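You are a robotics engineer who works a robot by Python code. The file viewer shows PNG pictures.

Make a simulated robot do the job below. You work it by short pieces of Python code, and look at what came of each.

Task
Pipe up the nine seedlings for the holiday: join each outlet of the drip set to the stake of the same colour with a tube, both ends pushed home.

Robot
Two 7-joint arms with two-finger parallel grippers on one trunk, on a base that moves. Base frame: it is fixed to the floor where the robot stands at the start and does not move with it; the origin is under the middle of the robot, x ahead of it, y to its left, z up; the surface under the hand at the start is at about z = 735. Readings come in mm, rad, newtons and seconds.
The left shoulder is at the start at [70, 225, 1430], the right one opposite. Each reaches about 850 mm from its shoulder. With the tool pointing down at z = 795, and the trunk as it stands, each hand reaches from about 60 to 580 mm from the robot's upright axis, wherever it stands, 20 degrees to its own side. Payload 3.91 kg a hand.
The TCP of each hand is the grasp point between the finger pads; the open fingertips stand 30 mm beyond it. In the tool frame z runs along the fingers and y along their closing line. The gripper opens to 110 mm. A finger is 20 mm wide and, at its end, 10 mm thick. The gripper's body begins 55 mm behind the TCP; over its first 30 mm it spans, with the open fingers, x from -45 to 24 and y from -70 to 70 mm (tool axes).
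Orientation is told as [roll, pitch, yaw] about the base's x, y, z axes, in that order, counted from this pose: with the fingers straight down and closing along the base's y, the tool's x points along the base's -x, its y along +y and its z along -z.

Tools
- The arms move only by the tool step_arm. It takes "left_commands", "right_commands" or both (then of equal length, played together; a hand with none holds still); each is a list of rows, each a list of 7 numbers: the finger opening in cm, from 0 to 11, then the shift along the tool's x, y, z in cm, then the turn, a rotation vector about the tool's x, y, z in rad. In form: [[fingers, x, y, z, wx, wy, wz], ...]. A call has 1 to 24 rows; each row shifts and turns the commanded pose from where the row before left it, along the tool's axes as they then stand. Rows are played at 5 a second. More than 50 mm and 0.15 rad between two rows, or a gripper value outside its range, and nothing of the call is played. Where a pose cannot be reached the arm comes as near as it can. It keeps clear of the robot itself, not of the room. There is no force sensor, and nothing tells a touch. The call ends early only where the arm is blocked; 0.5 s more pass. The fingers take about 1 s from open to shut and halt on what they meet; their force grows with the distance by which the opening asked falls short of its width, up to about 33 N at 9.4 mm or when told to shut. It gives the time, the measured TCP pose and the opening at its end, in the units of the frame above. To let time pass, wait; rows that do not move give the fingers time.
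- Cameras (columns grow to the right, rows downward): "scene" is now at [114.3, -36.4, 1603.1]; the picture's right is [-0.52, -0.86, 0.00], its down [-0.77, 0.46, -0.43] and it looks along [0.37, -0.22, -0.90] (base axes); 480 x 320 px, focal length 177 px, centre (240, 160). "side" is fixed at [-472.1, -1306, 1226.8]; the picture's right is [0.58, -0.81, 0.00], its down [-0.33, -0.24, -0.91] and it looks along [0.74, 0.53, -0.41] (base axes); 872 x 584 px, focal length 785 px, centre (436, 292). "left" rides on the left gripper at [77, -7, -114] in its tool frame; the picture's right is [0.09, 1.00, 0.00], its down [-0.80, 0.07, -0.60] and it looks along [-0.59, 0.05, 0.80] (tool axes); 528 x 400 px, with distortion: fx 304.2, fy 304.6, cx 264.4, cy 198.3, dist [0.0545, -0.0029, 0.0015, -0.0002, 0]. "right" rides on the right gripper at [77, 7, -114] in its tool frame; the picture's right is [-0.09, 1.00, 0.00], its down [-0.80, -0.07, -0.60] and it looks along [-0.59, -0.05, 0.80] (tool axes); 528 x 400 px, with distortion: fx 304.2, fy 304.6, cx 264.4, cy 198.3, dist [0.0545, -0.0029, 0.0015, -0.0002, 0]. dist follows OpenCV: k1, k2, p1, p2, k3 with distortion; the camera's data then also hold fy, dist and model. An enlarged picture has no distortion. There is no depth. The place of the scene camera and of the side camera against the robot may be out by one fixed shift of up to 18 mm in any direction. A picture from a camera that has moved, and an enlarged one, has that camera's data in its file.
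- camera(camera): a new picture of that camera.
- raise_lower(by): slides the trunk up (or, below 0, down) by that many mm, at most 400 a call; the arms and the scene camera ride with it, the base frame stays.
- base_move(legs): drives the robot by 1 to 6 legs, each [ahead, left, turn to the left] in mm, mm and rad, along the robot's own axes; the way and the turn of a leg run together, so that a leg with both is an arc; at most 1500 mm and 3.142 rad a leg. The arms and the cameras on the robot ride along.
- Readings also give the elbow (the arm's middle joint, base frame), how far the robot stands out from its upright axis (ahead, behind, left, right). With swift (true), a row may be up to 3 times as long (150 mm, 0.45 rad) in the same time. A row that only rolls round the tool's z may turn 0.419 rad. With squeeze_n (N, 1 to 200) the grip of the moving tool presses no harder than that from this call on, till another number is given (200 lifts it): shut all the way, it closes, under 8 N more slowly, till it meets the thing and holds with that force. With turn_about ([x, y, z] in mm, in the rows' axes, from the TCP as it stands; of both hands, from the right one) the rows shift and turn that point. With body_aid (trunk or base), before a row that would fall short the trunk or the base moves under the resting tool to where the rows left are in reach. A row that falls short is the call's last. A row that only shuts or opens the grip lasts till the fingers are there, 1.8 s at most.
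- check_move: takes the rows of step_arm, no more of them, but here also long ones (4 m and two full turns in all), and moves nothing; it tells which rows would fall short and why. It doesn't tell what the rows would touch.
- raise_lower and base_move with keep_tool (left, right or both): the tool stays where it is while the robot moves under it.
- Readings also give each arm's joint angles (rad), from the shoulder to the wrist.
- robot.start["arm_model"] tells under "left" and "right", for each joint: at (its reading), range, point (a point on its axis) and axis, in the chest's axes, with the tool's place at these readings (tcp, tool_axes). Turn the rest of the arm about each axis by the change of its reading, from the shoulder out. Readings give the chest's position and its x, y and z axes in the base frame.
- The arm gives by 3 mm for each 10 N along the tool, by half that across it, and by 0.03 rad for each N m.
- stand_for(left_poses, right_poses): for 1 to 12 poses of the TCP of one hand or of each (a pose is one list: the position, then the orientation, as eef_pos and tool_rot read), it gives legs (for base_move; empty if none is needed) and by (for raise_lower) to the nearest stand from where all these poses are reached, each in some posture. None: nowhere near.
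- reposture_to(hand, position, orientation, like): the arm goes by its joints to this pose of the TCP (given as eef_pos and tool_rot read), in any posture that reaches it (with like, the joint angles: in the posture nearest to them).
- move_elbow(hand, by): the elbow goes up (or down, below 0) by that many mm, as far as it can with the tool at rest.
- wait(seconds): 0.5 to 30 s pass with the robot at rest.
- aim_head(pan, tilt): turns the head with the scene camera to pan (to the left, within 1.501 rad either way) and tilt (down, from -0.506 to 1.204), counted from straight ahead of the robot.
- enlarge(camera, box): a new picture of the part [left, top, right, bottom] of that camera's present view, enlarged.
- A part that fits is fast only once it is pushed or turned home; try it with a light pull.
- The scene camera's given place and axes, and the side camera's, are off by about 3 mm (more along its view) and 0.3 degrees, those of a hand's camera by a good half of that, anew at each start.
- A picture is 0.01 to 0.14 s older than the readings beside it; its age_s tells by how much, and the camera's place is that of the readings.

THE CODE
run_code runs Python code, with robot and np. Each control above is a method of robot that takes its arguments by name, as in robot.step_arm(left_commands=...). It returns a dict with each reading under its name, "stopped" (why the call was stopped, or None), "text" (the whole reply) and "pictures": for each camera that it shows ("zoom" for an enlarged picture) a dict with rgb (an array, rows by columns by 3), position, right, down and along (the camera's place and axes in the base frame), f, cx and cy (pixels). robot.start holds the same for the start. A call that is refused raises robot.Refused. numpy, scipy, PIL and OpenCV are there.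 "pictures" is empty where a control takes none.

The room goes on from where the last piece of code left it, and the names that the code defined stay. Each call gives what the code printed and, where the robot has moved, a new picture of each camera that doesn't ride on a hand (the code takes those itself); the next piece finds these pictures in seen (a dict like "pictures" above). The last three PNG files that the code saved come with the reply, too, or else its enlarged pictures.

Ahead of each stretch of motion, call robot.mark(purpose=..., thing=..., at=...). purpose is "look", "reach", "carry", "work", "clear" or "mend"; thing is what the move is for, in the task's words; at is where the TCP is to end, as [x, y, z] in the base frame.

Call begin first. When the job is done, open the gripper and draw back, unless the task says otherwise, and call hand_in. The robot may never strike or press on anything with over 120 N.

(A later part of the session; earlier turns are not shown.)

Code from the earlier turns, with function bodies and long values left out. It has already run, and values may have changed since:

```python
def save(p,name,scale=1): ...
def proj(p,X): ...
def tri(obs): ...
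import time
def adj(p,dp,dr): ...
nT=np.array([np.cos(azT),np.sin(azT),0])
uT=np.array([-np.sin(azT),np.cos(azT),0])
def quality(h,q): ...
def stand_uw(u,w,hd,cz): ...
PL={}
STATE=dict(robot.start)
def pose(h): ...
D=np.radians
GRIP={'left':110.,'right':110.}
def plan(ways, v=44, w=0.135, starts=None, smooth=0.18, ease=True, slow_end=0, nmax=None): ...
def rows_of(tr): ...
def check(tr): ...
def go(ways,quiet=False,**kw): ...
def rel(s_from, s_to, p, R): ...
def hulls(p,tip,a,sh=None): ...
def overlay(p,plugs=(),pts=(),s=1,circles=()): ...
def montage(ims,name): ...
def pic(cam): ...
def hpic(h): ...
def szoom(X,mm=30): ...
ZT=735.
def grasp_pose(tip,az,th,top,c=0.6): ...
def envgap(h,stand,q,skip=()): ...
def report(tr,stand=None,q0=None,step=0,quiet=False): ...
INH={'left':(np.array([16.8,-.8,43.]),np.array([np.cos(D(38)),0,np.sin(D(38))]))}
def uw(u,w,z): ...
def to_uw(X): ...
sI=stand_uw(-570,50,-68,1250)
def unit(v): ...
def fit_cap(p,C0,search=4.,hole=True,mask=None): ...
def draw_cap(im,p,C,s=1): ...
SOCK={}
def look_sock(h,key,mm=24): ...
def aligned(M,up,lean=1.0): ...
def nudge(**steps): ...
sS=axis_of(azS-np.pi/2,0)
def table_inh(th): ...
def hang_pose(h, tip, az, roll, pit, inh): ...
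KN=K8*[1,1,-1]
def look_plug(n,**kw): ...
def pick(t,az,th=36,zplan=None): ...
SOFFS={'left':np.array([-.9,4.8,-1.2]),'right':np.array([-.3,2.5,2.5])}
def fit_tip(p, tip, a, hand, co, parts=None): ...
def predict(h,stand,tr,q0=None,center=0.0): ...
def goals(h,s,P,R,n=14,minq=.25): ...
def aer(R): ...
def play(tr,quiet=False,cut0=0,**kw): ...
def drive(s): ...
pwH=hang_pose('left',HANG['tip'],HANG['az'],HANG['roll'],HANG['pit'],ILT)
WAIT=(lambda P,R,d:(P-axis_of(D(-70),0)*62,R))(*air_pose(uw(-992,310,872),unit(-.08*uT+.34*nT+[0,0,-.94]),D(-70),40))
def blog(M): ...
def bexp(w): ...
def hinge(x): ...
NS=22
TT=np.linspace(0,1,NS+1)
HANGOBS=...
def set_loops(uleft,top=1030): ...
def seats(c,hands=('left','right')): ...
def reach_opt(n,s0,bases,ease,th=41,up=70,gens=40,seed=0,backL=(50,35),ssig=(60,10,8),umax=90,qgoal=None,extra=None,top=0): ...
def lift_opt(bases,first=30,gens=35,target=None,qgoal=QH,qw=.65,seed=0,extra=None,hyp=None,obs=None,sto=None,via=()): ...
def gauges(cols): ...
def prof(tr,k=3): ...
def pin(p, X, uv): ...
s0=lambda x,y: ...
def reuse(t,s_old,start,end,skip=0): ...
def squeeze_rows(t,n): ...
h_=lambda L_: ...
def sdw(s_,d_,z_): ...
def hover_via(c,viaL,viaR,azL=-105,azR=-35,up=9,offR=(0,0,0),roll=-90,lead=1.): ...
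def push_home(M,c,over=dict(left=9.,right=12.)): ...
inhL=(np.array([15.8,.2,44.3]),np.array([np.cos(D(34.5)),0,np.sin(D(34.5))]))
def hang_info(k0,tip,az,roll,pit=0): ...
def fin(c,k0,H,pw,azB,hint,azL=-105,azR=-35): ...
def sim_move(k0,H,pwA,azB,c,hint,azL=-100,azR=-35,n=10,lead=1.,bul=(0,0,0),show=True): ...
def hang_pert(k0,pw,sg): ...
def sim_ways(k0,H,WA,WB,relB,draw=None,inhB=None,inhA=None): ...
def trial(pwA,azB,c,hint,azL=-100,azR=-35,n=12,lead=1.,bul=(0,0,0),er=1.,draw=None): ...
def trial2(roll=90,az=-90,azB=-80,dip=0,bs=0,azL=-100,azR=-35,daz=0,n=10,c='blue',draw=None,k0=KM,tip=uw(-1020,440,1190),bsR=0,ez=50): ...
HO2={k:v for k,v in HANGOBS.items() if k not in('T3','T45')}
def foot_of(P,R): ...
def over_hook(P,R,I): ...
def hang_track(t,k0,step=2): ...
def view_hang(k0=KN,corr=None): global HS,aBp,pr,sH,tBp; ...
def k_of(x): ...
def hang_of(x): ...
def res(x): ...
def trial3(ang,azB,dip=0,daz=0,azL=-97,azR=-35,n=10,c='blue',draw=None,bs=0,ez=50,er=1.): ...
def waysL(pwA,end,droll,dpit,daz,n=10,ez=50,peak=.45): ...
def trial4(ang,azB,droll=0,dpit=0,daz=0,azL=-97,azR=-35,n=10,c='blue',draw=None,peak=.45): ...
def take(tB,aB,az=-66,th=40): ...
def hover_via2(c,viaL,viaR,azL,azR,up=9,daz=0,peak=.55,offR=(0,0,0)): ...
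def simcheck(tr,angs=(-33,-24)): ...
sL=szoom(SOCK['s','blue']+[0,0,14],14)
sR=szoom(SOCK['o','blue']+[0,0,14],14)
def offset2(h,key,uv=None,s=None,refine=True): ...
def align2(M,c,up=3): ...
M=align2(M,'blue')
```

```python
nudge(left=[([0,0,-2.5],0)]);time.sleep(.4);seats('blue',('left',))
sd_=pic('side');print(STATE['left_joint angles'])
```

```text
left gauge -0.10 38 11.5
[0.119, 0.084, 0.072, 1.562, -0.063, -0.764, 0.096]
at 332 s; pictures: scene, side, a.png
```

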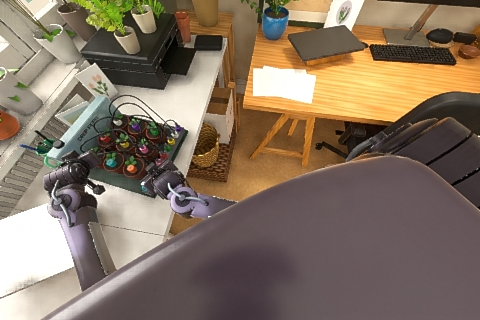

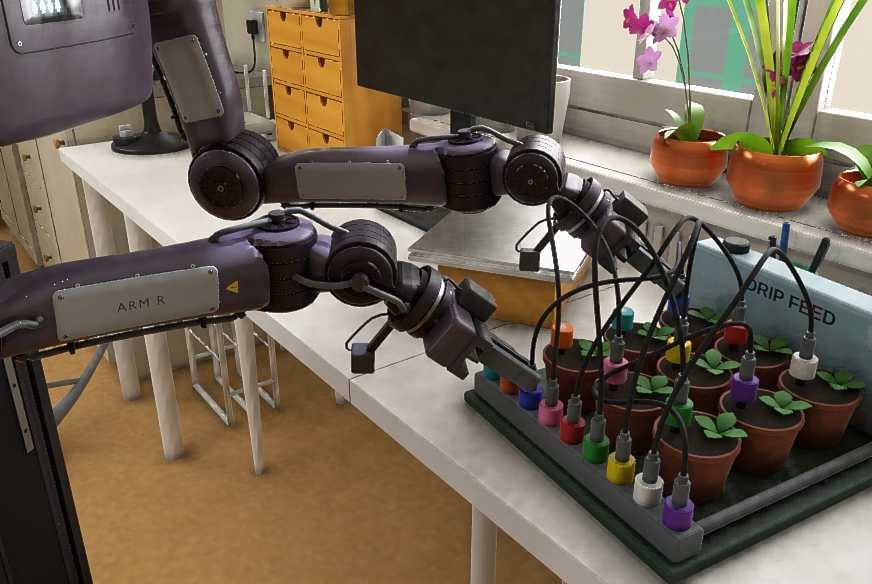

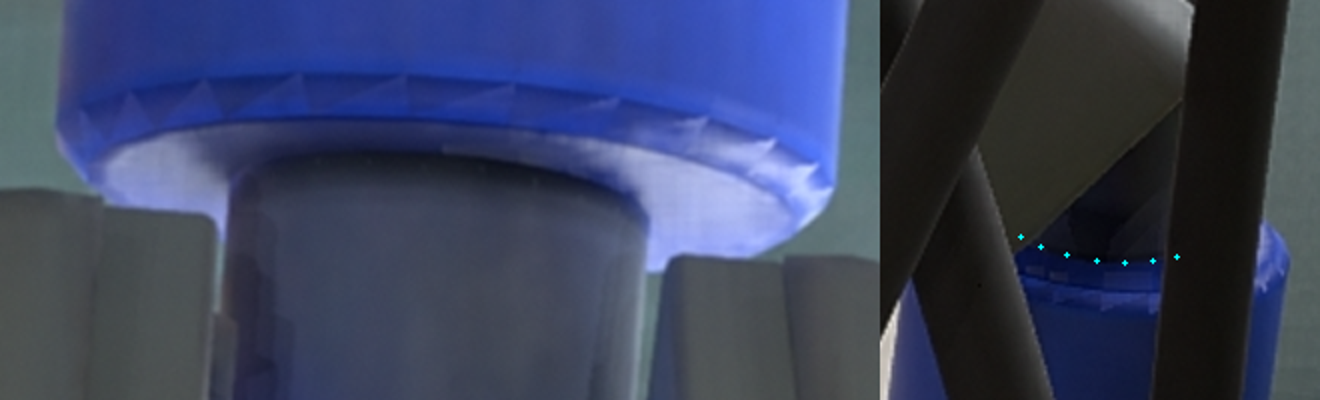

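```python
for n_ in('T4a','T5n'):
    Pg,Rg=grasp_pose(*PL[n_][:2],41,0);print(n_,np.degrees(aer(Rg)).round())
    for u_,w_,hd in[(-300,70,-68),(-150,70,-68),(0,70,-68),(80,70,-68),(0,70,-85),(80,70,-85)]:
        s_=stand_uw(u_,w_,hd,1252);G=goals('left',s_,Pg,Rg,n=14,minq=.2);G=[q for q in G if envgap('left',s_,q,('table',))[0]>25];G.sort(key=lambda q:-quality('left',q))
        print(' ',u_,hd,[(q.round(2).tolist(),round(float(quality('left',q)),2),round(envgap('left',s_,q,('table',))[0])) for q in G[:3]])
```

```text
T4a [-142.  -49.  180.]
  -300 -68 []
  -150 -68 [([0.17, 1.53, -1.83, 1.11, 0.54, 1.07, -2.5], 0.5, 117), ([-0.8, 1.54, -0.78, 1.14, 0.37, 1.08, -2.62], 0.35, 115), ([-0.84, 1.28, -0.04, 0.94, -1.08, 0.95, 2.56], 0.31, 99)]
  0 -68 [([-0.14, 1.6, -1.06, 1.48, -0.15, 0.8, -2.79], 0.21, 112)]
  80 -68 [([0.72, 1.52, -1.74, 1.54, -0.31, 0.67, -2.77], 0.23, 113)]
  0 -85 [([-0.2, 1.56, -1.7, 1.32, 0.9, 0.74, -2.22], 0.57, 114), ([-0.79, 1.56, -1.1, 1.33, 0.88, 0.75, -2.23], 0.36, 115)]
  80 -85 [([-0.28, 1.64, -1.36, 1.51, 0.57, 0.69, -2.34], 0.66, 108), ([0.43, 1.66, -2.0, 1.53, 0.45, 0.71, -2.41], 0.56, 110), ([2.34, 1.48, 2.24, 1.5, 0.65, 0.67, -2.29], 0.32, 105)]
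T5n [-72. -49. 180.]
  -300 -68 [([0.26, 0.62, 2.23, 0.89, -0.01, -1.68, 1.01], 0.33, 96), ([2.39, 1.97, 2.3, 0.59, 1.01, 0.67, -1.24], 0.26, 96), ([0.26, 0.66, 2.15, 0.84, 0.48, -1.67, 0.59], 0.25, 96)]
  -150 -68 [([0.2, 1.57, -1.86, 1.32, 0.82, 0.22, -1.44], 0.64, 96), ([-0.33, 1.57, -1.33, 1.32, 0.82, 0.22, -1.44], 0.64, 96), ([-0.83, 1.57, -0.83, 1.32, 0.82, 0.22, -1.44], 0.32, 96)]
  0 -68 [([0.35, 1.58, -1.62, 1.63, 0.41, 0.01, -1.64], 0.89, 96), ([-0.8, 1.6, -0.49, 1.62, 0.43, -0.0, -1.62], 0.35, 96), ([0.99, 1.59, -2.25, 1.63, 0.39, 0.01, -1.65], 0.32, 96)]
  80 -68 [([0.28, 1.49, -1.35, 1.68, 0.22, -0.13, -1.68], 0.84, 96), ([-0.16, 1.48, -0.88, 1.68, 0.18, -0.12, -1.71], 0.84, 96), ([-0.41, 1.44, -0.59, 1.68, 0.14, -0.12, -1.75], 0.74, 96)]
  0 -85 [([-0.11, 1.6, -1.71, 1.52, 0.94, -0.11, -1.34], 0.53, 97), ([2.43, 1.54, 2.02, 1.52, 0.95, -0.12, -1.33], 0.51, 97), ([0.64, 0.17, 2.12, 1.58, 0.57, -1.64, 0.64], 0.32, 97)]
  80 -85 [([0.22, 1.63, -1.78, 1.66, 0.69, -0.16, -1.42], 0.78, 97), ([-0.17, 1.63, -1.41, 1.66, 0.71, -0.17, -1.4], 0.75, 97), ([-0.74, 1.65, -0.88, 1.65, 0.75, -0.2, -1.37], 0.41, 97)]
at 332 s; pictures: none, as the robot has not moved
```

```python
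OPEN=dict(left=26.,right=21.)
def rel_start(ease):
    # ease: hand -> mm by which its aim lies below the seated plug; it comes up to 1 mm before the fingers open
    return {h:((pose(h)[0]-[0,0,1.],pose(h)[1],OPEN[h]) if h in ease else pose(h)+(GRIP[h],)) for h in('left','right')}
t0=time.time();EASE=dict(left=12.,right=11.5)
tr,sP,Pg,Rg,c_=reach_opt('T4a',(-130,65,-72),[[0.17,1.7,-1.83,1.3,0.54,1.0,-2.4],[-0.4,1.7,-1.25,1.3,0.5,1.0,-2.45]],EASE,gens=50,ssig=(40,10,6),backL=(50,25));print(time.time()-t0);prof(tr)
```

```text
cost 14.0 rows 29.1 err 0.0 marg 0.28 cam 108 gap 55 arm 62 sweep 116 stand [-207.   78.] -68 pick q [-0.41  1.37 -1.35  0.8   0.89  1.18 -2.26] err 0.0 m 0.30 cam 115 gap 112
cost 14.0 rows 29.4 err 0.0 marg 0.28 cam 116 gap 55 arm 83 sweep 116 stand [-207.   78.] -68 pick q [-0.42  1.37 -1.35  0.8   0.88  1.18 -2.26] err 0.0 m 0.30 cam 115 gap 112
left 35 rows; end q [-0.54  1.58 -1.4   0.99  1.17  1.08 -2.07] err 0.1 margin 0.27@31 cam 109@8 env 30 pots@0
right 35 rows; end q [-0.44  0.32 -0.8   2.17  0.83 -0.38  0.11] err 0.1 margin 0.31@1 cam 130@6 env 49 pots@0
  arm gap 64@12 end 306
every row is in reach {'left': (111.8058595546008, 'pot'), 'right': (203.84624466267957, 'table')}
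[array([-869.,  679.,  868.]), array([-850.,  641.,  956.]), array([-864.,  604.,  972.]), array([-867.,  581.,  950.]), array([-847.,  573.,  948.]), array([-801.,  570.,  958.]), array([-728.,  570.,  964.]), array([-634.,  570.,  955.]), array([-524.,  569.,  930.]), array([-401.,  564.,  891.]), array([-279.,  555.,  850.])] {'green': (84, 10, 519), 'purple': (120, 0, 608), 'pink': (38, 11, 470), 'yellow': (65, 0, 580)}
83.68384671211243
[-869.  679.  857.] [-64. -37.   0.] exit [ 0.01 -0.02  1.  ] [ 0.12  0.08  0.06  1.54 -0.05 -0.73  0.09]
[-869.  679.  868.] [-64. -37.   0.] exit [ 0.01 -0.02  1.  ] [ 0.12  0.08  0.06  1.56 -0.06 -0.76  0.09]
[-850.  641.  956.] [-60. -35.  11.] exit [-0.07 -0.15  0.99] [ 0.03  0.19 -0.07  1.9   0.08 -0.99  0.  ]
[-864.  604.  972.] [-57. -30.  36.] exit [-0.22 -0.46  0.86] [ 0.11  0.5  -0.47  1.96  0.44 -1.01 -0.23]
[-867.  581.  950.] [-61. -23.  57.] exit [-0.2  -0.75  0.63] [ 0.15  0.68 -0.74  1.94  0.61 -0.81 -0.48]
[-847.  573.  948.] [-68. -15.  77.] exit [-0.07 -0.94  0.33] [ 0.12  0.86 -0.85  1.97  0.65 -0.57 -0.69]
[-801.  570.  958.] [-78. -10.  97.] exit [ 0.14 -0.99  0.01] [ 0.05  1.15 -0.9   2.05  0.66 -0.32 -0.86]
[-728.  570.  964.] [-89.  -9. 117.] exit [ 0.4  -0.88 -0.26] [-0.07  1.49 -0.96  2.09  0.76 -0.02 -0.99]
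[-634.  570.  955.] [-100.  -13.  136.] exit [ 0.65 -0.64 -0.41] [-0.19  1.76 -1.08  2.01  0.94  0.33 -1.14]
[-524.  569.  930.] [-112.  -21.  153.] exit [ 0.85 -0.31 -0.42] [-0.3   1.85 -1.23  1.8   1.1   0.64 -1.33]
[-401.  564.  891.] [-124.  -33.  166.] exit [ 0.95  0.06 -0.3 ] [-0.41  1.79 -1.33  1.49  1.19  0.88 -1.58]
[-279.  555.  850.] [-137.  -45.  176.] exit [ 0.9   0.43 -0.11] [-0.51  1.65 -1.39  1.14  1.19  1.03 -1.92]
at 332 s; pictures: scene, side
```

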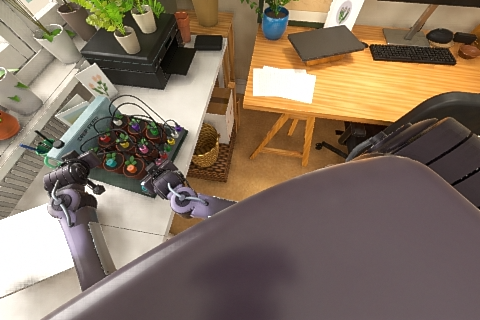

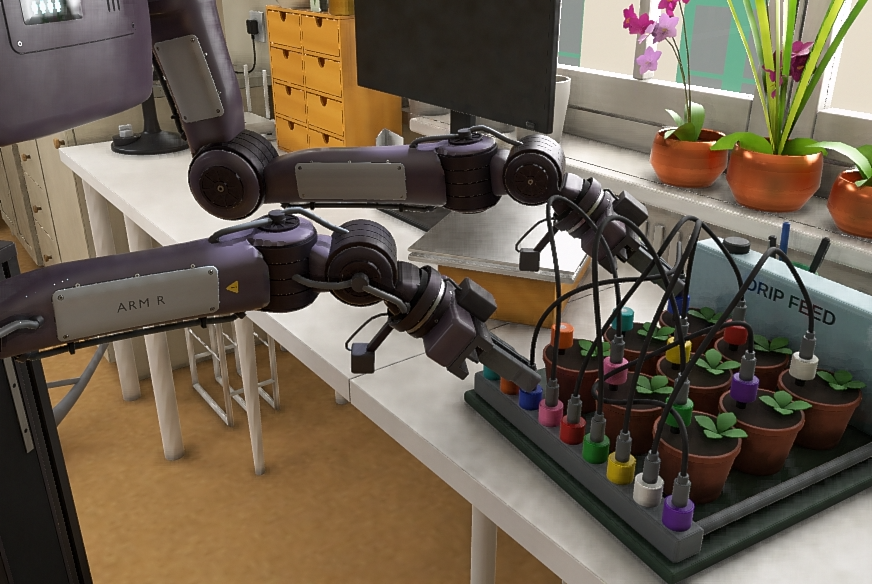

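```python
def leave(P,R,I):
    U=P@uT;return (hinge(np.minimum(U[:,:1]+TT*520,-720)-U).max(1)/12)**2
t0=time.time();tr,sP,Pg,Rg,c_=reach_opt('T4a',(-165,70,-69),[[-0.3,1.7,-1.35,1.2,0.9,1.05,-2.25]],EASE,gens=55,ssig=(6,3,2),backL=(50,25),extra=leave);print(time.time()-t0);prof(tr)
pwH2=hang_pose('left',uw(-1000,392,1190),-90,90,0,inhL);print(to_uw(pwH[0]+pwH[1]@inhL[0]))
```

```text
cost 14.8 rows 31.2 err 0.0 marg 0.27 cam 101 gap 55 arm 110 sweep 113 stand [-188.   70.] -68 pick q [-0.31  1.43 -1.41  0.91  0.74  1.15 -2.36] err 0.0 m 0.50 cam 115 gap 110
left 37 rows; end q [-0.39  1.65 -1.47  1.11  0.98  1.09 -2.21] err 0.1 margin 0.28@22 cam 102@10 env 30 pots@0
right 37 rows; end q [-0.44  0.32 -0.8   2.17  0.83 -0.38  0.11] err 0.1 margin 0.31@1 cam 130@6 env 49 pots@0
  arm gap 86@2 end 306
every row is in reach {'left': (110.28134692244814, 'pot'), 'right': (209.53688886593022, 'table')}
[array([-869.,  679.,  868.]), array([-811.,  639.,  942.]), array([-745.,  612.,  965.]), array([-707.,  592.,  953.]), array([-702.,  584.,  933.]), array([-708.,  582.,  930.]), array([-702.,  582.,  941.]), array([-669.,  580.,  951.]), array([-604.,  576.,  947.]), array([-508.,  571.,  923.]), array([-385.,  565.,  881.]), array([-269.,  559.,  840.])] {'green': (150, 5, 519), 'purple': (120, 0, 608), 'pink': (101, 0, 470), 'yellow': (65, 0, 580)}
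44.0118134021759
[-869.  679.  857.] [-64. -37.   0.] exit [ 0.01 -0.02  1.  ] [ 0.12  0.08  0.06  1.54 -0.05 -0.73  0.09]
[-869.  679.  868.] [-64. -37.   0.] exit [ 0.01 -0.02  1.  ] [ 0.12  0.08  0.06  1.56 -0.06 -0.76  0.09]
[-811.  639.  942.] [-57. -37.  12.] exit [-0.11 -0.14  0.98] [-0.07  0.21 -0.03  1.97  0.1  -1.    0.  ]
[-745.  612.  965.] [-45. -35.  42.] exit [-0.39 -0.39  0.84] [-0.16  0.71 -0.35  2.19  0.61 -1.14 -0.25]
[-707.  592.  953.] [-41. -33.  68.] exit [-0.53 -0.62  0.58] [ 0.01  1.08 -0.83  2.24  1.03 -1.16 -0.57]
[-702.  584.  933.] [-45. -30.  89.] exit [-0.45 -0.83  0.32] [ 0.05  1.16 -0.99  2.22  1.03 -1.02 -0.82]
[-708.  582.  930.] [-55. -27. 107.] exit [-0.2  -0.98  0.07] [ 0.05  1.29 -1.03  2.21  0.85 -0.83 -0.95]
[-702.  582.  941.] [-67. -24. 124.] exit [ 0.13 -0.98 -0.15] [ 0.05  1.49 -1.06  2.23  0.73 -0.58 -1.08]
[-669.  580.  951.] [-79. -23. 141.] exit [ 0.46 -0.83 -0.31] [-0.    1.72 -1.11  2.23  0.74 -0.26 -1.25]
[-604.  576.  947.] [-92. -25. 157.] exit [ 0.74 -0.54 -0.4 ] [-0.09  1.9  -1.22  2.14  0.85  0.13 -1.47]
[-508.  571.  923.] [-104.  -29.  172.] exit [ 0.91 -0.17 -0.37] [-0.2   1.94 -1.35  1.91  0.99  0.49 -1.72]
[-385.  565.  881.] [-118.  -36. -175.] exit [ 0.94  0.23 -0.26] [-0.29  1.8  -1.48  1.53  1.13  0.79 -1.95]
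[-269.  559.  840.] [-138.  -47. -178.] exit [ 0.85  0.52 -0.07] [-0.37  1.66 -1.49  1.14  1.05  1.05 -2.15]
[-1022.04   384.14  1190.2 ]
at 332 s; pictures: scene, side
```

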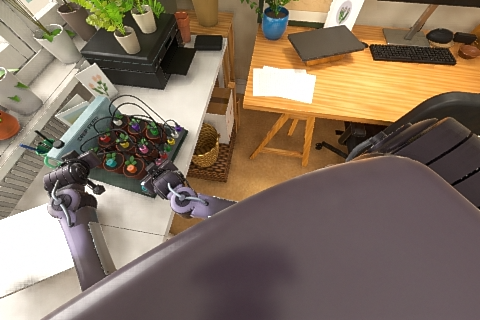

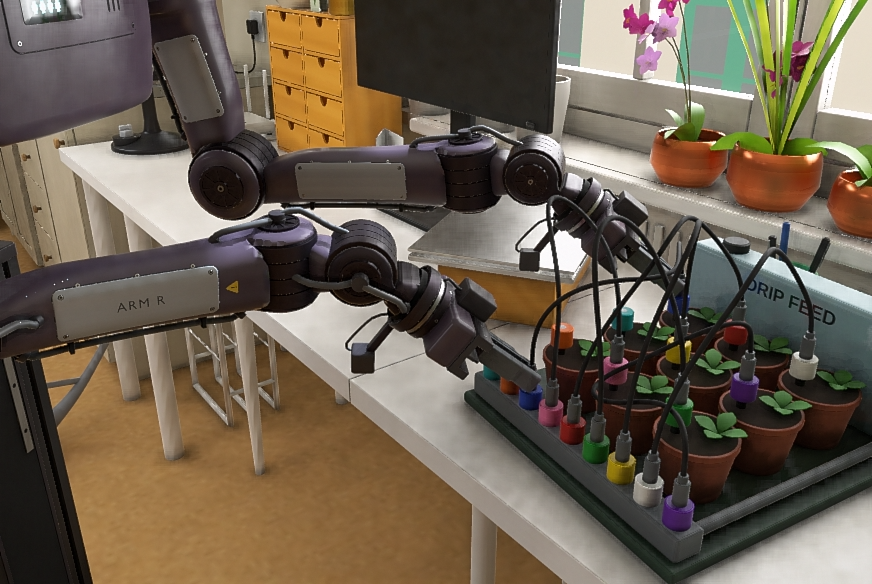

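```python
keep=(tr,sP,Pg,Rg,c_)
def leave(P,R,I):
    U=P@uT;return (hinge(np.minimum(U[:,:1]+TT*520,-720)-U).max(1)/12)**2+(hinge(14-np.diff(U,axis=1)).max(1)/5)**2
t0=time.time();tr,sP,Pg,Rg,c_=reach_opt('T4a',(-170,70,-69),[[-0.3,1.7,-1.35,1.2,0.9,1.05,-2.25]],EASE,gens=55,ssig=(6,3,2),backL=(50,25),extra=leave);prof(tr)
def over_pt(ut,wt,zt=1105):
    def f(P,R,I):
        F=foot_of(P,R);U=F@uT;Wd=F@nT;z=F[:,:,2];low=np.clip((zt-z)/30,0,1);g=np.clip((z-770)/170,0,1);d=np.hypot(U-(U[:,:1]*(1-g)+ut*g),Wd-(Wd[:,:1]*(1-g)+wt*g))
        return ((low*hinge(d-35-hinge(z-1020)*.8)).max(1)/12)**2+(hinge(P[:,:,2].max(1)-1240)/30)**2+(hinge(1135-P[:,NS*2//3:,2]).max(1)/20)**2
    return f
inh0=INH['left'];INH['left']=table_inh(38);qe=report(tr,quiet=True)['left'];qp=predict('left',sP,[(Pg+[0,0,70],Rg,0),(Pg,Rg,0)],qe)[-1]
lift_opt([[0.6,0.35,-1.1,2.2,0.75,-0.87,-1.4]],extra=over_pt(195,645),hyp=(sP,qp[:7],Pg,Rg),gens=55,qw=.8,obs=HO2);INH['left']=inh0;print(time.time()-t0)
```

```text
cost 15.0 rows 32.1 err 0.0 marg 0.27 cam 104 gap 55 arm 113 sweep 113 stand [-187.   69.] -68 pick q [-0.31  1.43 -1.41  0.91  0.74  1.16 -2.36] err 0.0 m 0.50 cam 115 gap 111
left 37 rows; end q [-0.37  1.65 -1.48  1.11  0.97  1.09 -2.21] err 0.1 margin 0.27@19 cam 104@11 env 30 pots@0
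right 37 rows; end q [-0.44  0.32 -0.8   2.17  0.83 -0.38  0.11] err 0.1 margin 0.31@1 cam 130@7 env 49 pots@0
  arm gap 86@2 end 306
every row is in reach {'left': (110.50135733142034, 'pot'), 'right': (210.04016031752695, 'table')}
[array([-869.,  679.,  868.]), array([-822.,  643.,  935.]), array([-781.,  627.,  953.]), array([-739.,  615.,  959.]), array([-700.,  611.,  953.]), array([-665.,  616.,  940.]), array([-633.,  624.,  930.]), array([-600.,  627.,  929.]), array([-552.,  618.,  931.]), array([-478.,  601.,  918.]), array([-372.,  580.,  880.]), array([-266.,  562.,  839.])] {'green': (147, 6, 519), 'purple': (120, 0, 608), 'pink': (101, 0, 470), 'yellow': (65, 0, 580)}
[-869.  679.  857.] [-64. -37.   0.] exit [ 0.01 -0.02  1.  ] [ 0.12  0.08  0.06  1.54 -0.05 -0.73  0.09]
[-869.  679.  868.] [-64. -37.   0.] exit [ 0.01 -0.02  1.  ] [ 0.12  0.08  0.06  1.56 -0.06 -0.76  0.09]
[-822.  643.  935.] [-58. -37.  15.] exit [-0.13 -0.16  0.98] [-0.04  0.22 -0.04  1.92  0.08 -0.98 -0.01]
[-781.  627.  953.] [-48. -35.  44.] exit [-0.38 -0.42  0.82] [-0.07  0.61 -0.34  2.06  0.45 -1.1  -0.26]
[-739.  615.  959.] [-41. -33.  72.] exit [-0.53 -0.65  0.54] [ 0.04  1.   -0.7   2.16  0.76 -1.19 -0.51]
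[-700.  611.  953.] [-40. -30.  97.] exit [-0.5  -0.83  0.23] [ 0.15  1.22 -0.99  2.21  0.93 -1.15 -0.82]
[-665.  616.  940.] [-44. -29. 120.] exit [-0.3  -0.95 -0.04] [ 0.1   1.43 -1.05  2.24  0.82 -1.   -0.96]
[-633.  624.  930.] [-52. -30. 139.] exit [ 0.04 -0.98 -0.21] [ 0.05  1.64 -1.1   2.23  0.7  -0.75 -1.08]
[-600.  627.  929.] [-65. -31. 155.] exit [ 0.43 -0.86 -0.28] [-0.01  1.84 -1.16  2.2   0.68 -0.41 -1.26]
[-552.  618.  931.] [-79. -34. 169.] exit [ 0.75 -0.59 -0.29] [-0.1   1.99 -1.25  2.11  0.78 -0.03 -1.5 ]
[-478.  601.  918.] [ -95.  -37. -179.] exit [ 0.94 -0.21 -0.25] [-0.21  2.01 -1.37  1.92  0.93  0.35 -1.76]
[-372.  580.  880.] [-113.  -41. -170.] exit [ 0.96  0.21 -0.17] [-0.3   1.85 -1.49  1.56  1.08  0.7  -2.01]
[-266.  562.  839.] [-138.  -48. -177.] exit [ 0.85  0.53 -0.06] [-0.36  1.65 -1.51  1.13  1.05  1.04 -2.15]
cost 12.7 rows 25.5 err 0.0 marg 0.25 cam 118 gap 53 arm 136 trail 0 exit 7 [ 1.08  0.56 -1.53  2.18  0.87 -1.01 -1.01]
[array([126., 578., 795.]), array([147., 586., 847.]), array([154., 595., 917.]), array([142., 603., 997.]), array([ 106.,  610., 1072.]), array([  39.,  619., 1125.]), array([ -57.,  627., 1147.]), array([-175.,  627., 1145.]), array([-301.,  606., 1136.]), array([-420.,  557., 1138.]), array([-521.,  476., 1159.]), array([-601.,  376., 1190.])]
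89.88023924827576
at 332 s; pictures: scene, side
```

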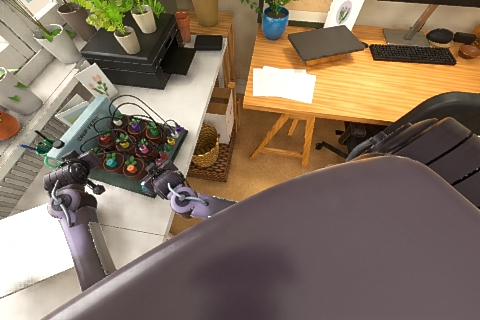

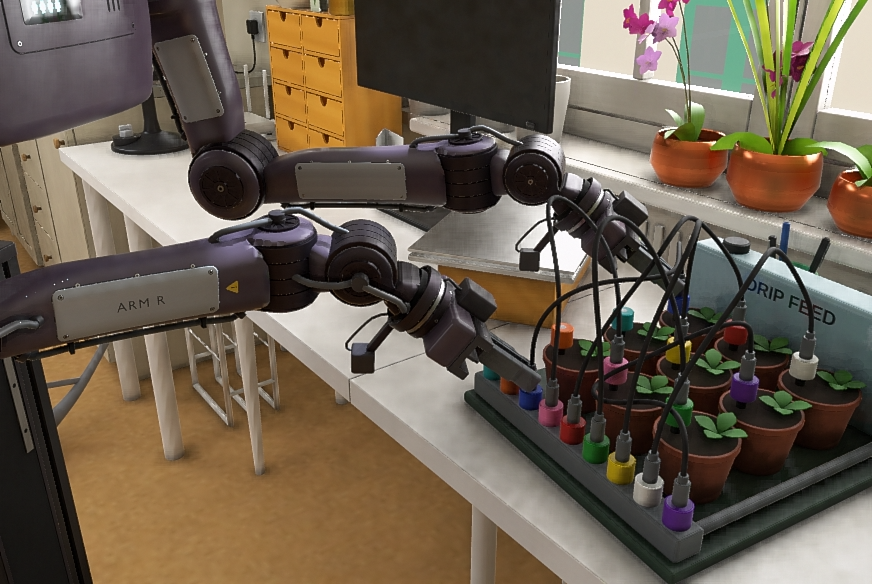

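```python
def release_reach(tr,Pg,c,ease):
    h0=next(iter(ease));robot.mark(purpose='clear',thing='tube end in the %s %s'%(c,'stake and outlet' if len(ease)>1 else 'outlet'),at=[float(v) for v in tr[h0][3][0]])
    play({h:tr[h][:4] for h in ease},quiet=True);t2={}
    for h,t in tr.items():
        # the hand, now free of load, stands a little otherwise than under the push: blend that out over the first rows
        P,R=pose(h);dp=P-t[3][0];dw=blog(R@t[3][1].T);t2[h]=[(p+dp*hinge(1-i/10),bexp(dw*hinge(1-i/10))@R_,g) for i,(p,R_,g) in enumerate(t[3:])]
        r=np.array(rows_of(t2[h]))
        if np.linalg.norm(r[:,1:4],axis=1).max()>4.99 or np.linalg.norm(r[:,4:],axis=1).max()>.1499: print('too long');t2[h]=t[3:]
    robot.mark(purpose='reach',thing='tube end on the table',at=[float(v) for v in Pg]);play(t2)
release_reach(tr,Pg,'blue',EASE);drive(sP);time.sleep(.4)
hp=hpic('left');montage([overlay(hp,pts=[PL['T4a'][0],PL['T4b'][0]],s=1.6)],'a.png');montage(gauges(['blue','pink']),'b.png');vsB=szoom(SOCK['s','pink']+[0,0,60]-sS*30,150);save(vsB,'c.png')
```

```text
left 34 rows; err [5.49 2.7  2.5 ] w 29.8 q [-0.36  1.62 -1.5   1.05  1.04  1.11 -2.14]
right 34 rows; err [ 0.56 -1.95  0.24] w 39.8 q [-0.42  0.32 -0.81  2.17  0.83 -0.4   0.12]
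base None [-188.13   69.38 1254.  ] -67.8 t 344.5
o blue -0.1 48; s blue -0.25 38; o pink -0.05 81; s pink -0.05 97;
at 345 s; pictures: scene, side, a.png, b.png, c.png
```

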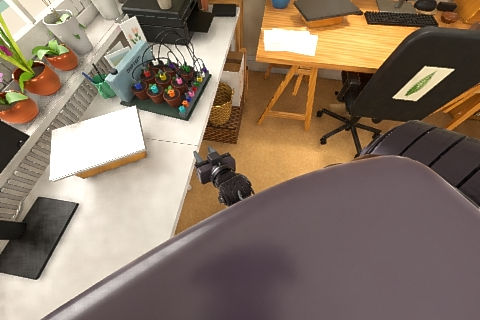

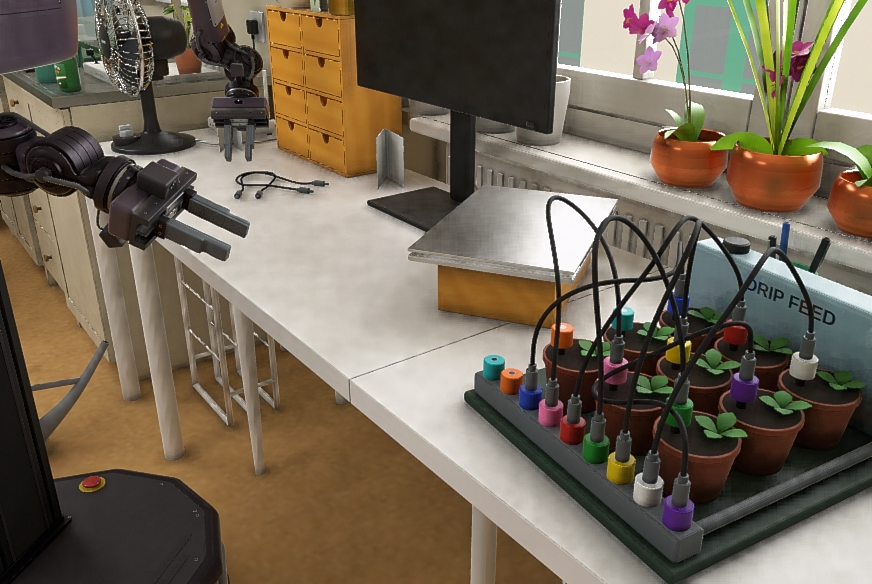

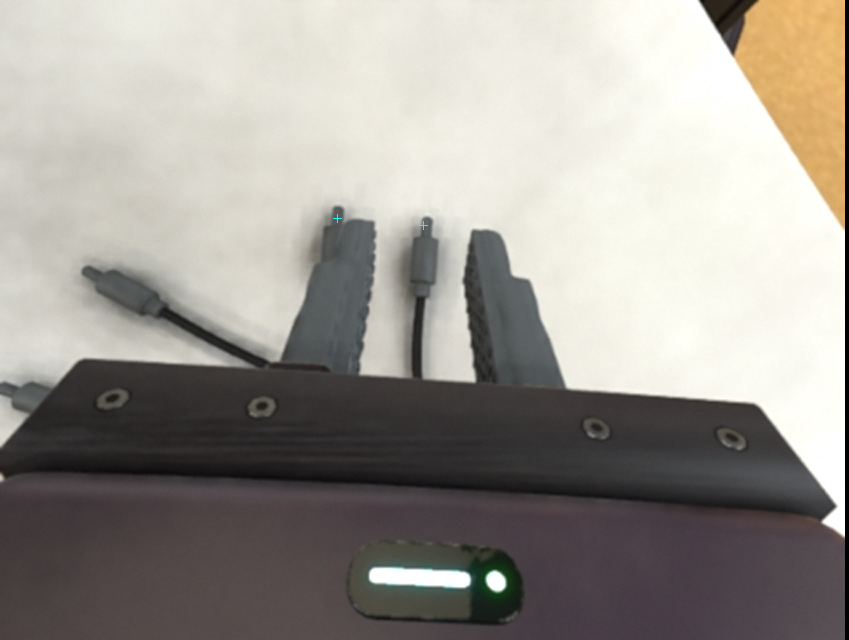

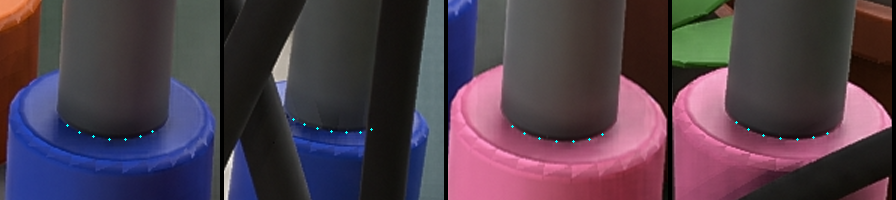

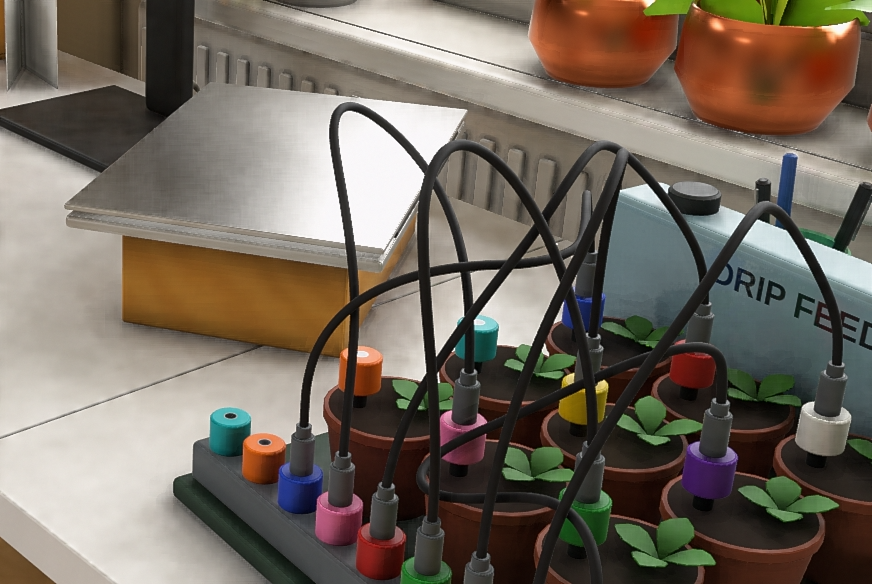

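```python
sI0=sI;sI=stand_uw(-485,50,-68,1250);pwH=rel(sI0,sI,pwH[0]-uT*10,pwH[1]);WAIT=rel(sI0,sI,*WAIT)
tP,azP,im0=look_plug('T4a');im=pick(tP,azP,th=41);montage([im0,im],'a.png');print(STATE['left_gripper_width'])
INH['left']=(INH['left'][0],np.array([np.cos(D(36)),0,np.sin(D(36))]));set_loops(-880);HO2['loops']=HANGOBS['loops']
t0=time.time();tr,c_=lift_opt([[0.6,0.35,-1.1,2.2,0.75,-0.87,-1.4]],extra=over_pt(200,650),gens=60,qw=.8,obs=HO2);print(time.time()-t0);prof(tr,2);print([to_uw(foot_of(p,R_)).round() for p,R_,g in tr['left'][:20:2]])
```

```text
T4a [551.23 -87.82 741.68] moved [-4.69 -1.27 -1.32] az -143.2 el -0.7 (np.float64(0.83), 0.05, 0.99)
left 7 rows; err [-3.29 -1.25  3.2 ] w 11.2 q [-0.28  1.48 -1.44  0.98  0.67  1.13 -2.43]
in hand [14.55 -0.2  43.64] vs [15.23  0.   44.25] (0.9, 0.07, 1.0)
11.2
cost 12.0 rows 25.3 err 0.0 marg 0.24 cam 116 gap 53 arm 133 trail 0 exit 2 [ 1.07  0.54 -1.51  2.15  0.83 -1.   -0.99]
left 28 rows; end q [ 1.01  0.52 -1.46  2.15  0.83 -0.98 -1.04] err 0.1 margin 0.19@7 cam 116@1 env 44 table@0
  arm gap 112@28 end 112
every row is in reach [array([121., 573., 766.]), array([146., 586., 875.]), array([ 144.,  603., 1009.]), array([  70.,  615., 1112.]), array([ -51.,  622., 1142.]), array([-187.,  615., 1140.]), array([-319.,  587., 1135.]), array([-442.,  532., 1143.]), array([-547.,  449., 1167.]), array([-606.,  384., 1188.])] [-5, 0, -1, -18, -38, -47, -44, -31, -14, -1] {'left': (219.96954551464, 'laptop'), 'right': (209.0050395876576, 'table')}
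39.11711668968201
[121. 573. 766.] [-144.  -49.  179.] exit [ 0.82  0.57 -0.09] [-0.27  1.47 -1.44  0.97  0.65  1.14 -2.45]
[135. 579. 832.] [-144.  -52.  176.] exit [ 0.84  0.53 -0.04] [-0.37  1.67 -1.48  1.14  0.85  1.08 -2.26]
[151. 592. 920.] [-143.  -55.  169.] exit [0.9  0.44 0.03] [-0.3   1.89 -1.66  1.27  1.06  1.06 -2.01]
[ 144.  603. 1009.] [-136.  -53.  170.] exit [ 0.94  0.33 -0.01] [-0.03  2.07 -1.84  1.33  1.22  1.19 -1.73]
[ 102.  612. 1087.] [-126.  -43.  172.] exit [ 0.96  0.19 -0.19] [ 0.45  2.23 -1.88  1.4   1.26  1.45 -1.34]
[  34.  618. 1128.] [-121.  -28.  169.] exit [ 0.9   0.04 -0.42] [ 0.76  2.31 -1.81  1.56  1.13  1.49 -1.11]
[ -51.  622. 1142.] [-118.  -14.  164.] exit [ 0.79 -0.1  -0.61] [ 0.84  2.28 -1.78  1.75  1.07  1.31 -1.  ]
[-142.  619. 1142.] [-115.   -3.  156.] exit [ 0.66 -0.25 -0.71] [ 0.83  2.17 -1.74  1.92  1.    1.06 -0.98]
[-231.  608. 1138.] [-113.    6.  147.] exit [ 0.55 -0.4  -0.74] [ 0.83  2.02 -1.7   2.06  0.92  0.8  -1.  ]
[-319.  587. 1135.] [-109.   11.  137.] exit [ 0.48 -0.54 -0.69] [ 0.86  1.82 -1.65  2.15  0.83  0.52 -1.01]
[-403.  554. 1138.] [-105.   13.  126.] exit [ 0.43 -0.68 -0.59] [ 0.89  1.59 -1.61  2.23  0.76  0.21 -1.  ]
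[-479.  507. 1150.] [-100.   11.  114.] exit [ 0.4  -0.81 -0.44] [ 0.93  1.31 -1.57  2.27  0.72 -0.15 -0.98]
[-547.  449. 1167.] [-95.   7. 102.] exit [ 0.37 -0.9  -0.24] [ 0.97  0.98 -1.51  2.27  0.71 -0.55 -0.96]
[-593.  399. 1183.] [-91.   3.  93.] exit [ 0.33 -0.94 -0.07] [ 0.99  0.67 -1.46  2.2   0.76 -0.86 -1.  ]
[-612.  376. 1190.] [-90.   0.  90.] exit [ 0.3  -0.95 -0.  ] [ 1.01  0.52 -1.46  2.15  0.83 -0.98 -1.04]
[array([158., 599., 739.]), array([175., 603., 805.]), array([196., 611., 893.]), array([189., 616., 982.]), array([ 144.,  617., 1060.]), array([  66.,  615., 1103.]), array([ -30.,  610., 1121.]), array([-131.,  599., 1125.]), array([-227.,  580., 1125.]), array([-320.,  551., 1126.])]
at 347 s; pictures: scene, side, a.png
```

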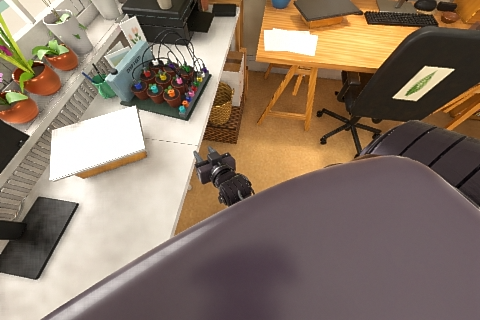

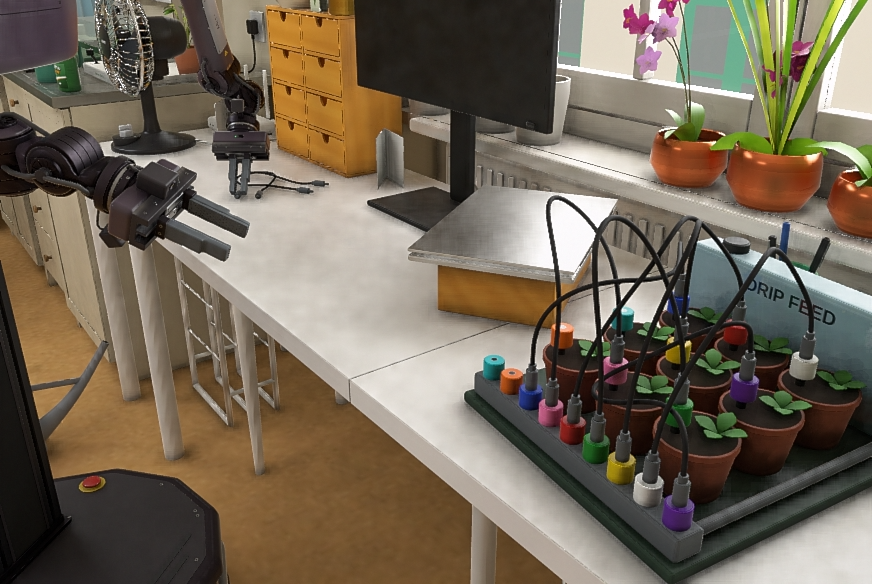

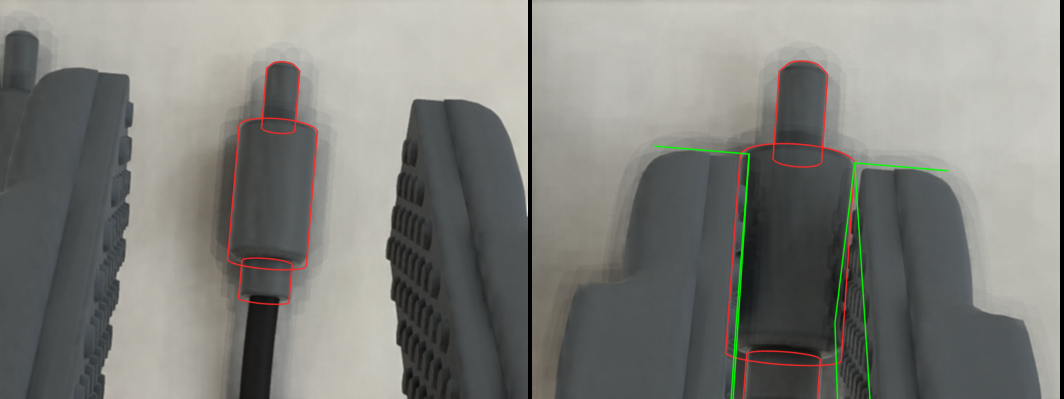

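```python
INH['left']=(INH['left'][0],np.array([np.cos(D(41)),0,np.sin(D(41))]))
T=tr['left'];ta=plan({'left':T[1:8]},starts={'left':T[0]},v=28,w=.1,smooth=.3);print(len(ta['left']));assert check(ta)=='every row is in reach'
robot.mark(purpose='work',thing='draw the tube out from under the last one',at=[float(v) for v in T[9][0]])
play(ta);time.sleep(.5);save(szoom(uw(170,630,830),130),'a.png')
```

```text
13
left 12 rows; err [-1.62  2.56 -0.16] w 11.2 q [ 0.24  2.18 -1.9   1.37  1.22  1.34 -1.58]
at 350 s; pictures: scene, side, a.png
```

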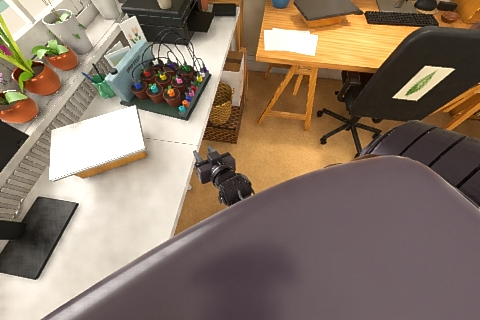

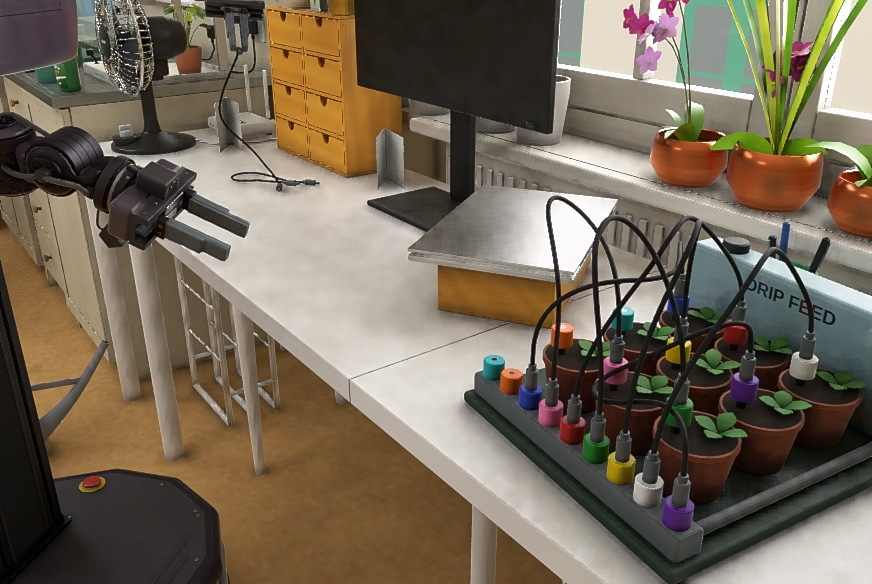

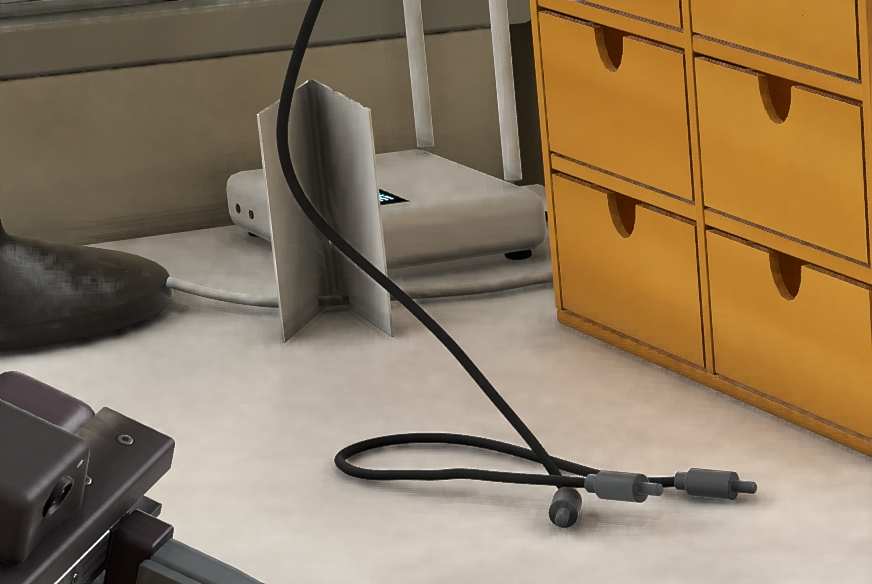

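```python
def btrail(P,R,obs=None):
    ex=-(R@unit(INH['left'][1]));Bp=P+R@INH['left'][0]+ex*[60,60,0]-[0,0,322];Bp[...,2]+=np.minimum(ex[...,2],0)*85;Bp[...,2]=np.maximum(Bp[...,2],ZT);pen=np.zeros(P.shape[:2]);t=np.linspace(0,1,P.shape[1])
    for n,(c,A,hs) in (obs or HANGOBS).items():
        d=(abs((Bp-c)@A.T)-hs)[...,:2].max(-1);p=np.minimum(70-d,c[2]+hs[2]+30-Bp[...,2]);pen=np.maximum(pen,hinge(p-hinge(p[:,:1]-t*200)))
    el=np.degrees(np.arcsin(np.clip(ex[...,2],-1,1)))
    return (pen.max(1)/15)**2+(hinge(el.max(1)-30)/8)**2+(hinge(np.minimum(735+t*300,785)-Bp[...,2]).max(1)/12)**2,pen.max(1),el.max(1)
def up_first(P,R,I):
    d=np.linalg.norm(P[:,:,:2]-P[:,:1,:2],axis=2);return (hinge(np.minimum(P[:,:1,2]+d*1.3,1150)-P[:,:,2]).max(1)/10)**2+(hinge(P[:,:,2].max(1)-1240)/30)**2
tr,c_=lift_opt([[0.9,0.5,-1.4,2.15,0.8,-0.95,-1.1]],first=20,extra=up_first,gens=50,qw=.9,obs=HO2);prof(tr,2)
for r_ in hang_track(tr['left'],KN,3): print(r_)
```

```text
cost 10.6 rows 19.4 err 0.0 marg 0.21 cam 127 gap 50 arm 136 trail 0 exit 0 [ 1.13  0.55 -1.56  2.15  0.82 -1.03 -0.93]
left 22 rows; end q [ 1.12  0.55 -1.54  2.15  0.82 -1.02 -0.94] err 0.1 margin 0.20@15 cam 128@2 env 50 pot@5
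  arm gap 119@22 end 119
every row is in reach [array([ 130.,  605., 1051.]), array([  80.,  612., 1132.]), array([ -50.,  604., 1161.]), array([-184.,  584., 1152.]), array([-314.,  555., 1152.]), array([-441.,  512., 1174.]), array([-557.,  450., 1204.]), array([-610.,  385., 1194.])] [0, -13, -36, -50, -50, -36, -16, -1] {'left': (232.45479021589387, 'monitor'), 'right': (207.95302506661477, 'table')}
[ 130.  605. 1051.] [-131.  -49.  171.] exit [0.96 0.27 0.  ] [ 0.23  2.18 -1.89  1.37  1.22  1.34 -1.58]
[ 108.  610. 1104.] [-124.  -43. -178.] exit [ 0.95  0.3  -0.11] [ 0.52  2.29 -1.87  1.41  1.23  1.5  -1.47]
[  40.  611. 1152.] [-123.  -28. -173.] exit [ 0.88  0.32 -0.36] [ 0.88  2.36 -1.77  1.56  1.11  1.62 -1.33]
[ -50.  604. 1161.] [-123.  -13. -179.] exit [ 0.78  0.23 -0.58] [ 0.95  2.31 -1.76  1.77  1.05  1.45 -1.24]
[-139.  592. 1155.] [-122.   -1.  171.] exit [ 0.68  0.05 -0.73] [ 0.92  2.21 -1.76  1.96  0.99  1.19 -1.21]
[-228.  576. 1150.] [-118.    8.  159.] exit [ 0.59 -0.18 -0.79] [ 0.92  2.06 -1.76  2.12  0.92  0.91 -1.19]
[-314.  555. 1152.] [-112.   16.  144.] exit [ 0.5  -0.41 -0.77] [ 0.96  1.85 -1.78  2.24  0.88  0.58 -1.15]
[-399.  528. 1164.] [-104.   19.  128.] exit [ 0.42 -0.62 -0.66] [ 1.    1.57 -1.77  2.3   0.89  0.2  -1.11]
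[-481.  494. 1184.] [-97.  19. 112.] exit [ 0.37 -0.79 -0.49] [ 1.05  1.23 -1.7   2.3   0.92 -0.2  -1.06]
[-557.  450. 1204.] [-92.  14.  99.] exit [ 0.37 -0.89 -0.27] [ 1.09  0.88 -1.61  2.23  0.91 -0.59 -1.  ]
[-603.  402. 1202.] [-91.   5.  92.] exit [ 0.39 -0.92 -0.08] [ 1.12  0.65 -1.53  2.17  0.79 -0.9  -0.91]
[-612.  376. 1190.] [-90.   0.  90.] exit [ 0.38 -0.92 -0.  ] [ 1.12  0.55 -1.54  2.15  0.82 -1.02 -0.94]
([130.0, 605.0, 1051.0], [148.0, 675.0, 696.0], 0, 'table')
([80.0, 612.0, 1132.0], [93.0, 694.0, 768.0], 33, 'table')
([-50.0, 604.0, 1161.0], [-53.0, 677.0, 790.0], 55, 'table')
([-184.0, 584.0, 1152.0], [-200.0, 637.0, 783.0], 48, 'table')
([-314.0, 555.0, 1152.0], [-339.0, 587.0, 791.0], 56, 'table')
([-441.0, 512.0, 1174.0], [-471.0, 526.0, 825.0], 82, 'laptop')
([-557.0, 450.0, 1204.0], [-588.0, 449.0, 870.0], 89, 'laptop')
([-610.0, 385.0, 1194.0], [-632.0, 377.0, 867.0], 132, 'table')
at 350 s; pictures: scene, side
```

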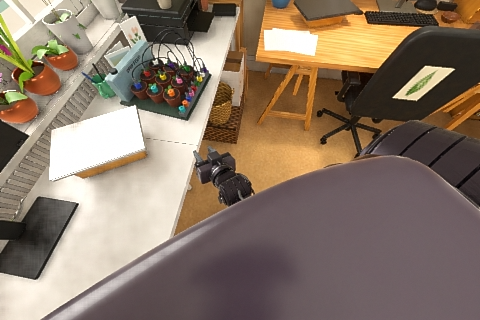

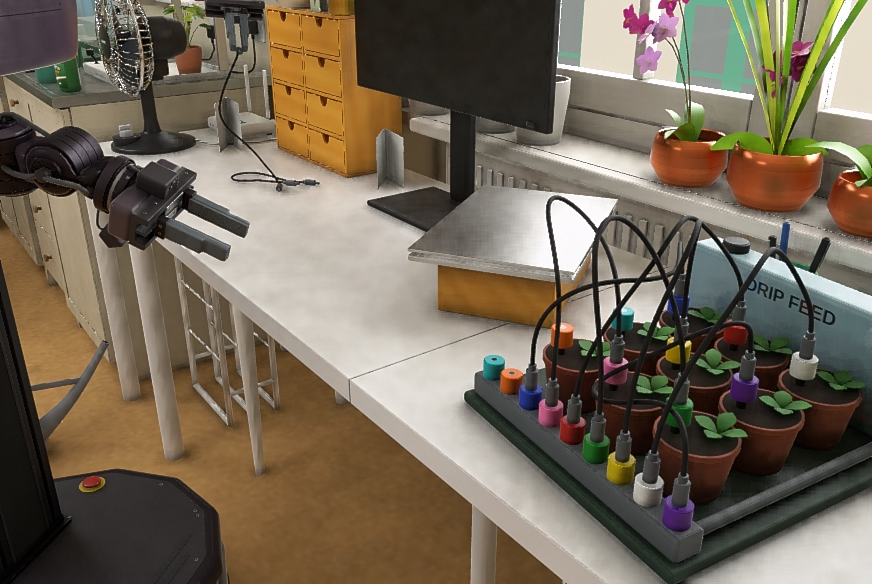

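```python
T=tr['left'];ta=plan({'left':T[1:5]},starts={'left':T[0]},v=24,w=.09,smooth=.3);print(len(ta['left']))
play(ta);time.sleep(.4);save(szoom(uw(110,660,830),130),'a.png')
```

```text
9
left 8 rows; err [0.56 0.14 0.63] w 11.2 q [ 0.87  2.37 -1.77  1.57  1.11  1.61 -1.35]
at 352 s; pictures: scene, side, a.png
```

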